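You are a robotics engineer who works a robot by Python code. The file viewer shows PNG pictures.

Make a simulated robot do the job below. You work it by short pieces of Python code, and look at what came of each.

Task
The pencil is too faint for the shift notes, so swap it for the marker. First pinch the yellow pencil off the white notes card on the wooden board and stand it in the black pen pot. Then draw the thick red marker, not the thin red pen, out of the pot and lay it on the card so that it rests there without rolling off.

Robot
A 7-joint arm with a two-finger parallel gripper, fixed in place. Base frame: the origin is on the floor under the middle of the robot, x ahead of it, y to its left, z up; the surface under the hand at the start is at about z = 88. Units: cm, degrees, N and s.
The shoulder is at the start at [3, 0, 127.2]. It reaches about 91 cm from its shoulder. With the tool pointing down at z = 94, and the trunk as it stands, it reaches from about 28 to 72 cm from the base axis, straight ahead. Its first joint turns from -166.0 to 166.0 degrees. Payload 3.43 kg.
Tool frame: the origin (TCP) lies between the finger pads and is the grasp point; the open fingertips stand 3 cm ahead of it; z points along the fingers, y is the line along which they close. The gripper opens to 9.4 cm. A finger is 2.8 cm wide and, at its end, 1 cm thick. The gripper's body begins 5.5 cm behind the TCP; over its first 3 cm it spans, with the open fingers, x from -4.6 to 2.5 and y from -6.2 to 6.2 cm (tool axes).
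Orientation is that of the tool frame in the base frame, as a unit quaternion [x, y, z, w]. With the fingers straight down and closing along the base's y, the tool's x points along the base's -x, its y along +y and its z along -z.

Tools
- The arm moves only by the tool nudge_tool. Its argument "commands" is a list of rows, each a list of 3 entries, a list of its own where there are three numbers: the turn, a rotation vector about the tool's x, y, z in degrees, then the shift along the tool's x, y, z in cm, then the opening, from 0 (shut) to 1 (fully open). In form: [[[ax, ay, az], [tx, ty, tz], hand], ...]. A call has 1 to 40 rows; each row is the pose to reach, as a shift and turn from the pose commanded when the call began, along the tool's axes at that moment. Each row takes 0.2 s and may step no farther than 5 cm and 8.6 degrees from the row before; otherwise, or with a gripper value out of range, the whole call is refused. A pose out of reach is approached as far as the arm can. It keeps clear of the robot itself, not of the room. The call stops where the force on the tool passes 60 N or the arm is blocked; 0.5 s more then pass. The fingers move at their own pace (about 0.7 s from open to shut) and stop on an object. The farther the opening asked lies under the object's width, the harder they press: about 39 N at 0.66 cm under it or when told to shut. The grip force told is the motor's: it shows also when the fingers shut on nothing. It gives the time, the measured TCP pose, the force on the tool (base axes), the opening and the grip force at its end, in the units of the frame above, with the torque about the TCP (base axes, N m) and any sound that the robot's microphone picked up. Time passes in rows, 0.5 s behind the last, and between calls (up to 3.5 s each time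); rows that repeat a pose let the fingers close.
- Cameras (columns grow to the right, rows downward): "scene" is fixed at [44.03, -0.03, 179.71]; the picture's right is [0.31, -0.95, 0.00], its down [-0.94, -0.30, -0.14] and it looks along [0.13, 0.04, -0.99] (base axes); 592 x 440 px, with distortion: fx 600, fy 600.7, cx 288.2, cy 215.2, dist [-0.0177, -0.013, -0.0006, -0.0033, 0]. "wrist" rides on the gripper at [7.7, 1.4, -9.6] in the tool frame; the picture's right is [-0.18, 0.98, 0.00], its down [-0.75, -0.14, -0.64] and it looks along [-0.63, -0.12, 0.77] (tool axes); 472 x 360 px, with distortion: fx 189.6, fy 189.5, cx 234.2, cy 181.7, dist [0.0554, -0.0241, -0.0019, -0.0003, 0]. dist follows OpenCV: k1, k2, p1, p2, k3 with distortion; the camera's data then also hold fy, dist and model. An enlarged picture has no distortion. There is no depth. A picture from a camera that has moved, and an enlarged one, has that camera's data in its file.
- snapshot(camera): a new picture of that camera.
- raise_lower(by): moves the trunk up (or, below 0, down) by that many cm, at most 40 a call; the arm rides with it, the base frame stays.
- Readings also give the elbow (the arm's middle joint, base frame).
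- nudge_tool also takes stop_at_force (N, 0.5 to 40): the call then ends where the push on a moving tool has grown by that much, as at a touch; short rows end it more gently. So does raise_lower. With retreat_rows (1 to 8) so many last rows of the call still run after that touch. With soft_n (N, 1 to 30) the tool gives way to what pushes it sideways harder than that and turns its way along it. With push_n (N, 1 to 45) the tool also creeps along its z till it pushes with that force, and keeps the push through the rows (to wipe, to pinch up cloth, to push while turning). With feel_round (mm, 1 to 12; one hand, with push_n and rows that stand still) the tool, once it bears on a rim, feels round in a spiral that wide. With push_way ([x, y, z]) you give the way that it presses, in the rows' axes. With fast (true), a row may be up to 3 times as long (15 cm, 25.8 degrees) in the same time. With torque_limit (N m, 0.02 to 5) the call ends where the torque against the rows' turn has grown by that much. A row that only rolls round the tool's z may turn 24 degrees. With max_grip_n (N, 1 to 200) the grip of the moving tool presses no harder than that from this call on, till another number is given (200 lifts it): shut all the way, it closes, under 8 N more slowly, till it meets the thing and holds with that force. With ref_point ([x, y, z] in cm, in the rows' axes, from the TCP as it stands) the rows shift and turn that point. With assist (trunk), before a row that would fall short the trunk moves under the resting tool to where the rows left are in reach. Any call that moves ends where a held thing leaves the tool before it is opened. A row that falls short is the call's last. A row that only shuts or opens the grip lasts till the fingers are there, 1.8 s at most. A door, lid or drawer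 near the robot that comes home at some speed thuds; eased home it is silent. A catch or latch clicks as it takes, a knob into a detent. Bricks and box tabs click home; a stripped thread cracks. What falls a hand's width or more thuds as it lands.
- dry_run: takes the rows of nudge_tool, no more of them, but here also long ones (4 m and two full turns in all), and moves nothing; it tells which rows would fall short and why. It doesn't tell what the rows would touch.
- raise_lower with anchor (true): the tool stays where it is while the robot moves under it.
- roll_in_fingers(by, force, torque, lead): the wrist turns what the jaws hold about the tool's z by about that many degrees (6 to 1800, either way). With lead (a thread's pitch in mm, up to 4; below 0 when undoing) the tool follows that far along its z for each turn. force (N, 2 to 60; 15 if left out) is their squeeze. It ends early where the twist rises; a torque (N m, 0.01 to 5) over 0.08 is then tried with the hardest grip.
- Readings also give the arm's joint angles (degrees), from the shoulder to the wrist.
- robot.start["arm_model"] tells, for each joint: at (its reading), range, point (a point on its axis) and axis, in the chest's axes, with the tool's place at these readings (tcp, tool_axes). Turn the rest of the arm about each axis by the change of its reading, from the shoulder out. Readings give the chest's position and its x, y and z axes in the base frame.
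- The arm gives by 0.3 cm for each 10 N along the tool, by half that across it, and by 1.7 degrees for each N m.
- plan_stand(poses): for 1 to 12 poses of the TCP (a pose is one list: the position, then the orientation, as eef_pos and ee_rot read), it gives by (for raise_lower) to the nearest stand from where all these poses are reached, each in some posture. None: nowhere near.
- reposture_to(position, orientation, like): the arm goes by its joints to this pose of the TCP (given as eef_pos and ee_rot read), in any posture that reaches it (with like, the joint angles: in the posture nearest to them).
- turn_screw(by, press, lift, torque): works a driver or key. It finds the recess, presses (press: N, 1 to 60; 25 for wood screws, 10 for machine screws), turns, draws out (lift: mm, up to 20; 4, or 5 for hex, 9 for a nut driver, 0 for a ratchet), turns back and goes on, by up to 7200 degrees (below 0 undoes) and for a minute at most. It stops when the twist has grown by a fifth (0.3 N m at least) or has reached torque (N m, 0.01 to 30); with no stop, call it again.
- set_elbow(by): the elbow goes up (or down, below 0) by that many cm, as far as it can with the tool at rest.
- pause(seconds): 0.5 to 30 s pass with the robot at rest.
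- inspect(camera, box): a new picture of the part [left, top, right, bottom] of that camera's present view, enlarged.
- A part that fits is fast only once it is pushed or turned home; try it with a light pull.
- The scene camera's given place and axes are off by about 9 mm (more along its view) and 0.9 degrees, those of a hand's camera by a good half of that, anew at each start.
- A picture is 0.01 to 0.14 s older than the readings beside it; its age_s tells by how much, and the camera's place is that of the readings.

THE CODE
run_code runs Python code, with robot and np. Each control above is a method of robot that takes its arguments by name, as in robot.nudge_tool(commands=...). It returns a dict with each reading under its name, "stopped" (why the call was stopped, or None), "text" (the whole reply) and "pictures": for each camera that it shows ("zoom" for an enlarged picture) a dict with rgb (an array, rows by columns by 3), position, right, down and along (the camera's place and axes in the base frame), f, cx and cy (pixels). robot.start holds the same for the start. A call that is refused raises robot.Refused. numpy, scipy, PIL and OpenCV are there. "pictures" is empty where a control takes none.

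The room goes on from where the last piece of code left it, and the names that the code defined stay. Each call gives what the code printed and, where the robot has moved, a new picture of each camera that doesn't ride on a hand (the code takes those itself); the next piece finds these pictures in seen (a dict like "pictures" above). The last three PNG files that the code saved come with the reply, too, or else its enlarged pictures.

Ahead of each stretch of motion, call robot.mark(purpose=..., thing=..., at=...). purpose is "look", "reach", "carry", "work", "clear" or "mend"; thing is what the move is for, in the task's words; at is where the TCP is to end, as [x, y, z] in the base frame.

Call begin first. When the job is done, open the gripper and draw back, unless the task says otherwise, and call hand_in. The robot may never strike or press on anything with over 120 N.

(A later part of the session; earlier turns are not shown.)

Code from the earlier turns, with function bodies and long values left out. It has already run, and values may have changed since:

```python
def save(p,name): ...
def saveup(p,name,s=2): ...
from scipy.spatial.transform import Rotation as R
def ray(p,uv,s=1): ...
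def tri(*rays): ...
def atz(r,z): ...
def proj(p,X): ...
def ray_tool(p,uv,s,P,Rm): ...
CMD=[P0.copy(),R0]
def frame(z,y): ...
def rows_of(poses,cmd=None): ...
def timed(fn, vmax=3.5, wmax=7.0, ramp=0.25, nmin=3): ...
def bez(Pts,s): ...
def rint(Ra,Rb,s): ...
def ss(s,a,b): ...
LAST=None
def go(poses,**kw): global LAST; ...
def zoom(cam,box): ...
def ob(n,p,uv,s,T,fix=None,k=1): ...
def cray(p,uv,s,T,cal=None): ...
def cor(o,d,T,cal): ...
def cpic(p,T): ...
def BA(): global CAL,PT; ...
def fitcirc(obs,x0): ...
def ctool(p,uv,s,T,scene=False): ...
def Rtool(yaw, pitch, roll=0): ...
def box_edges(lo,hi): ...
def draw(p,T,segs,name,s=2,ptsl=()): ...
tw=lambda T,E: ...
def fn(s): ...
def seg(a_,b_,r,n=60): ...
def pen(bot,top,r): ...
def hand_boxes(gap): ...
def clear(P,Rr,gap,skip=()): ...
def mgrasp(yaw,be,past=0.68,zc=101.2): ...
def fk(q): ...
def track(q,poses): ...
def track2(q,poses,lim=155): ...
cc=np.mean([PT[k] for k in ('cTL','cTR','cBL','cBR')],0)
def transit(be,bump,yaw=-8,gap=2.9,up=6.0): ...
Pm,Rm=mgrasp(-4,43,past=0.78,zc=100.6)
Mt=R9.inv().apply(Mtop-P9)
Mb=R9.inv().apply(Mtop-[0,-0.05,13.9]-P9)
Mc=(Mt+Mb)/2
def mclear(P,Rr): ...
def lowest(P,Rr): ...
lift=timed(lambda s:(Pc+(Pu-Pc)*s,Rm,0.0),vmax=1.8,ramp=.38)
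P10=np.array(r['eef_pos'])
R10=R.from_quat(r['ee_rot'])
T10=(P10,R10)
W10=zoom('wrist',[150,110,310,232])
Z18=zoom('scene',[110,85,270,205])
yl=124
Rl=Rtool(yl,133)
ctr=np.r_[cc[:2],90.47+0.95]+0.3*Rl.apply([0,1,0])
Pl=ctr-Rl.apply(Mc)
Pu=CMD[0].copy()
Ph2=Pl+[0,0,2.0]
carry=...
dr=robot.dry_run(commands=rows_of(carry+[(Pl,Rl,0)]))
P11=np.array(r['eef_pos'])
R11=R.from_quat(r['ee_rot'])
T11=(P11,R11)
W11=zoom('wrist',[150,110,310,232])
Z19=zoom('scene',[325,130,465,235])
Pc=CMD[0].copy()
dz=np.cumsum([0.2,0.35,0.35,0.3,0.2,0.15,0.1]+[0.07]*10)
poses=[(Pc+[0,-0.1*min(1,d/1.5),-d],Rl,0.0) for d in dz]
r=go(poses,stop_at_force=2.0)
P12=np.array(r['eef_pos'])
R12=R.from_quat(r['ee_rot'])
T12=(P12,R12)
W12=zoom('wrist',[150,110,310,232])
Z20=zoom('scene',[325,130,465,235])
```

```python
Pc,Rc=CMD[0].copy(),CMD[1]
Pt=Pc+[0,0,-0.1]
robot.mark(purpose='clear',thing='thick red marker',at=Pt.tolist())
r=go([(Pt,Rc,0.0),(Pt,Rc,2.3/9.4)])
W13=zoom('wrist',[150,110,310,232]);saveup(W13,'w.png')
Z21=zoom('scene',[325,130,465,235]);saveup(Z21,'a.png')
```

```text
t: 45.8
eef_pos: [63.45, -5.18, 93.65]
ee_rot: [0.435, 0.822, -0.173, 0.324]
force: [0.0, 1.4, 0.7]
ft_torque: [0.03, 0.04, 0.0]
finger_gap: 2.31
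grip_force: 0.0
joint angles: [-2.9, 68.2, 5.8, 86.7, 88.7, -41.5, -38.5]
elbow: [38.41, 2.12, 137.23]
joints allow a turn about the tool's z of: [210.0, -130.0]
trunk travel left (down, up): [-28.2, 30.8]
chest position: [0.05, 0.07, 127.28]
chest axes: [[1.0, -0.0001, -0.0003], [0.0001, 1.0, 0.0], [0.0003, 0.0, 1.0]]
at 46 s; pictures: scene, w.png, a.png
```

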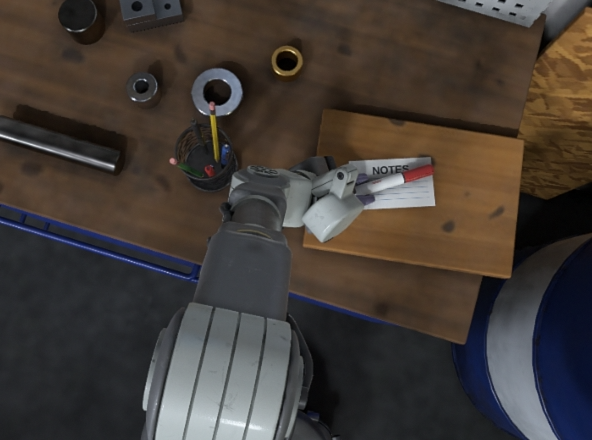

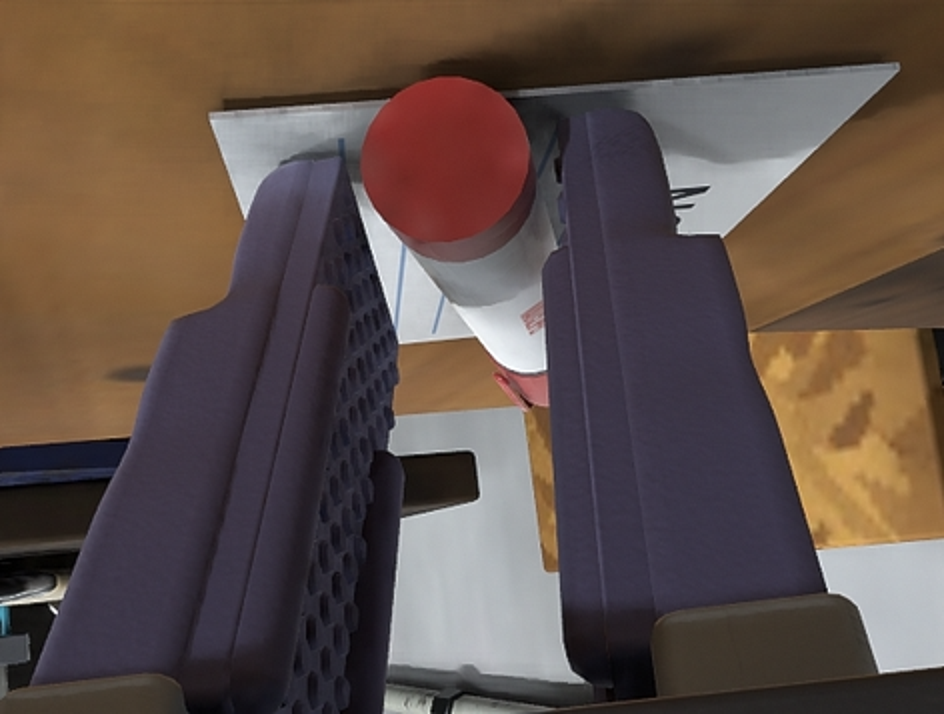

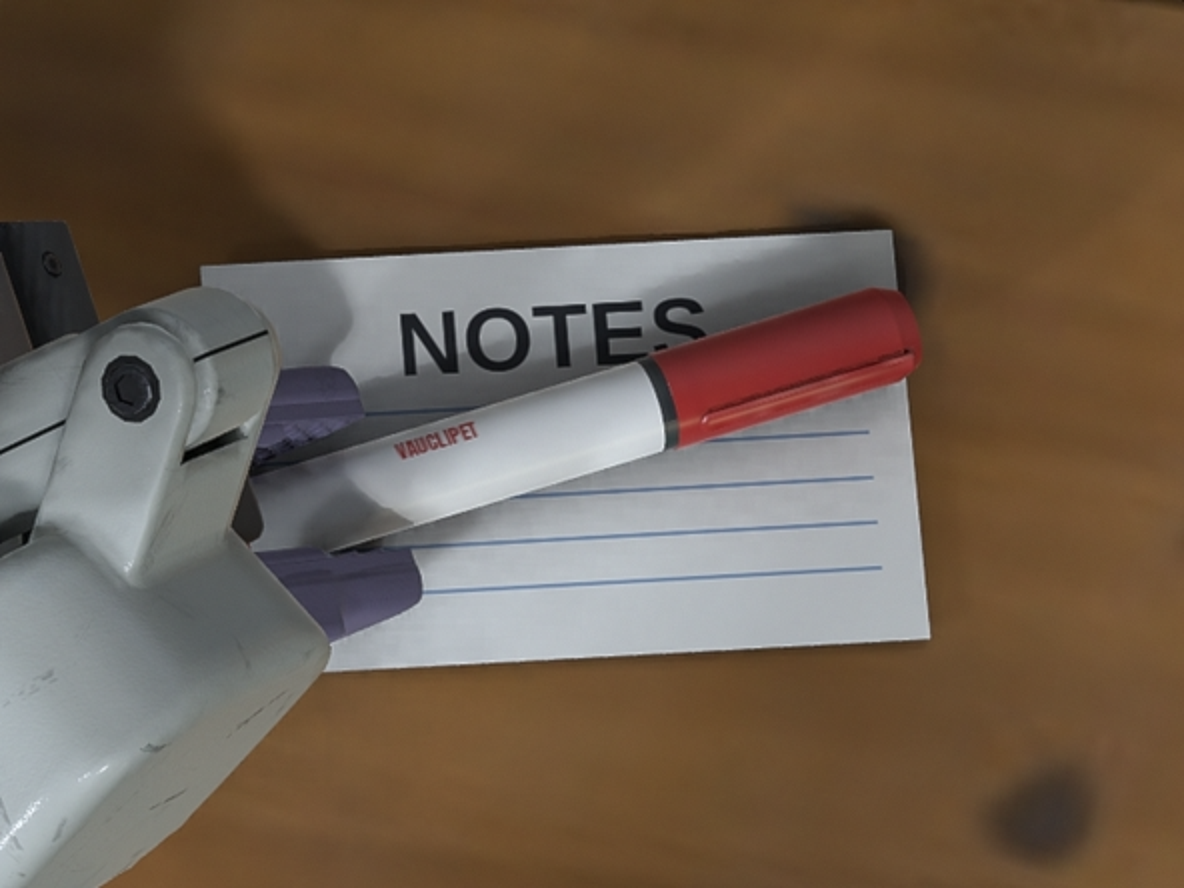

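```python
def redc(p):
    im=p['rgb'].astype(float);m=(im[...,0]>1.9*im[...,1])&(im[...,0]>1.9*im[...,2])&(im[...,1]<1.25*im[...,2]+5)&(im[...,0]>70);m[135:]=0
    ys,xs=np.nonzero(m);return xs.mean(),ys.mean(),np.percentile(xs,[0.5,99.5])
W14=zoom('wrist',[150,110,310,232]);saveup(W14,'w.png')
print(redc(W13),redc(W14))
```

```text
(np.float64(222.29751152073732), np.float64(79.16258064516128), array([183., 262.])) (np.float64(222.25027685492802), np.float64(79.2279438907346), array([183., 262.]))
at 46 s; pictures: w.png
```

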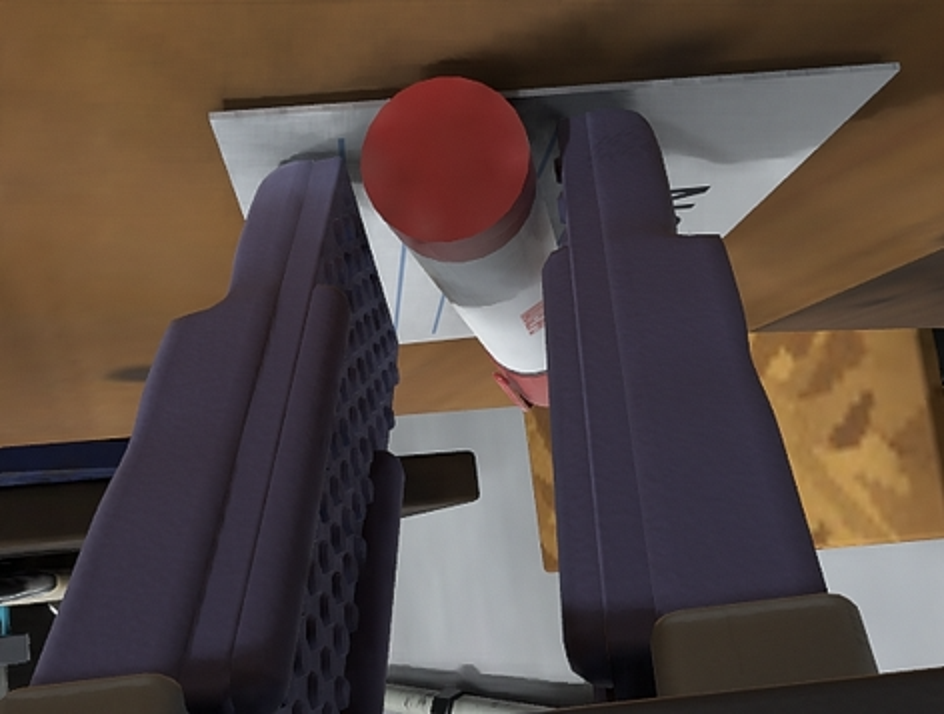

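```python
Pc,Rc=CMD[0].copy(),CMD[1]
Pe=Pc+[-6,-1.5,14]
poses=timed(lambda s:(bez([Pc,Pc+[0,0,8],Pe],s),Rc,(2.3+7.1*ss(s,0.08,0.8))/9.4),vmax=2.2,ramp=.38)
print([min(clear(P,Rr,g*9.4).values())[0] for P,Rr,g in poses],robot.dry_run(commands=rows_of(poses))['text'])
poses=[(P,Rr,min(1,g)) for P,Rr,g in poses]
robot.mark(purpose='clear',thing='thick red marker',at=Pe.tolist())
r=go(poses)
Z22=zoom('scene',[325,130,465,235]);saveup(Z22,'a.png')
Z23=zoom('scene',[150,90,290,200]);saveup(Z23,'b.png')
```

```text
[3.38, 3.68, 3.98, 4.43, 4.67, 5.58, 6.89, 8.3, 9.59, 10.46, 10.85, 10.91] every row is in reach
t: 48.6
eef_pos: [57.45, -6.69, 107.62]
ee_rot: [0.436, 0.821, -0.17, 0.326]
force: [-0.1, -0.4, -0.8]
ft_torque: [-0.02, -0.02, 0.01]
finger_gap: 9.38
grip_force: 0.2
joint angles: [-0.3, 44.4, 7.3, 108.5, 91.5, -41.4, -41.5]
elbow: [30.92, 0.72, 150.47]
joints allow a turn about the tool's z of: [210.0, -130.0]
trunk travel left (down, up): [-28.2, 30.8]
chest position: [0.04, 0.07, 127.28]
chest axes: [[1.0, 0.0, -0.0002], [0.0, 1.0, 0.0], [0.0002, 0.0, 1.0]]
at 49 s; pictures: scene, a.png, b.png
```

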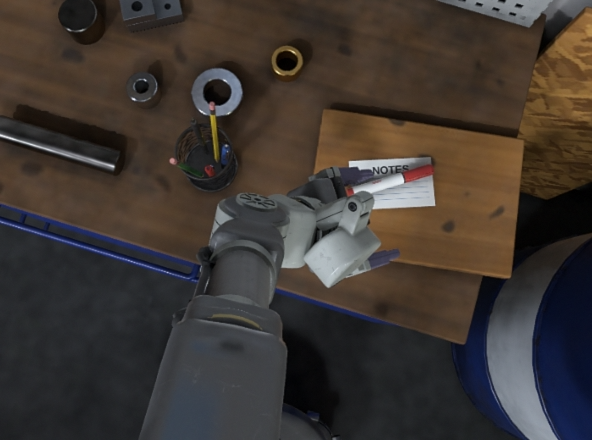

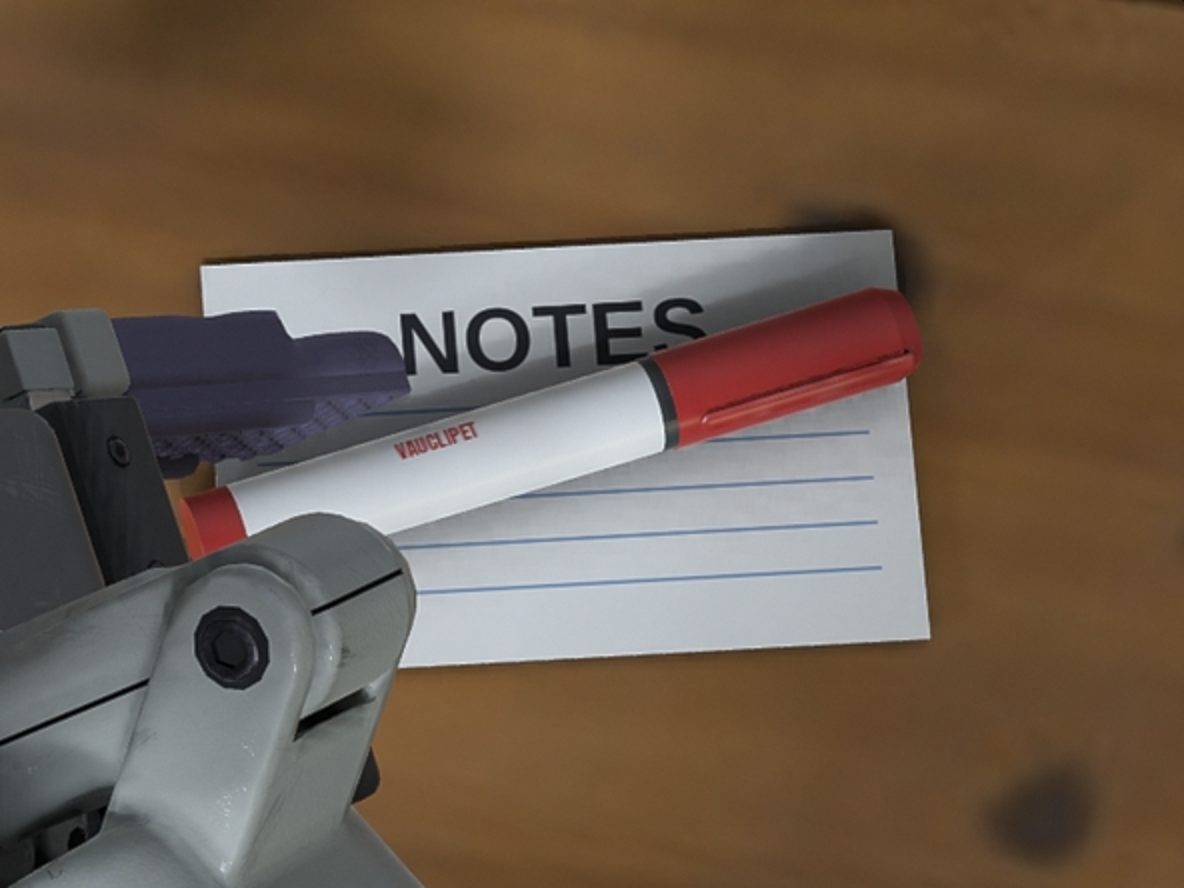

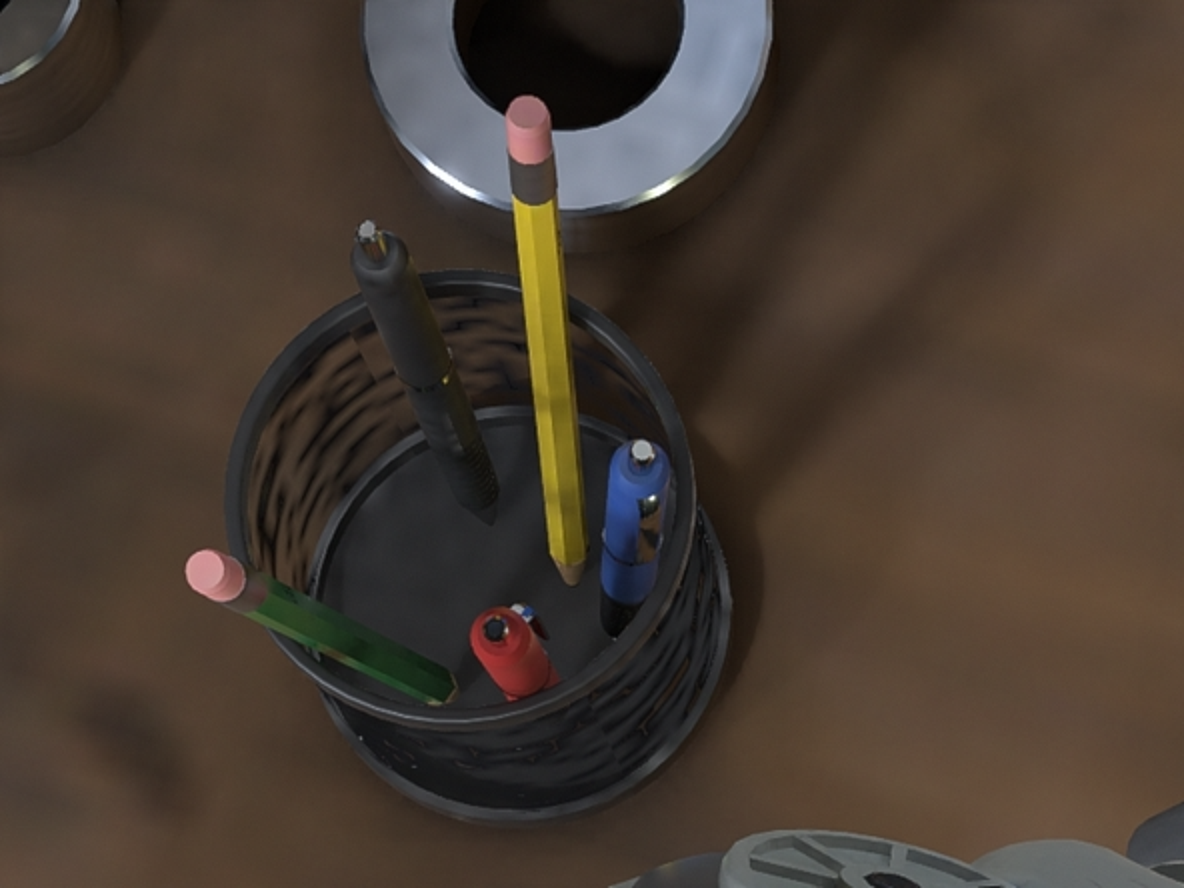

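Request:
hand_in()

```text
Handed in.
```

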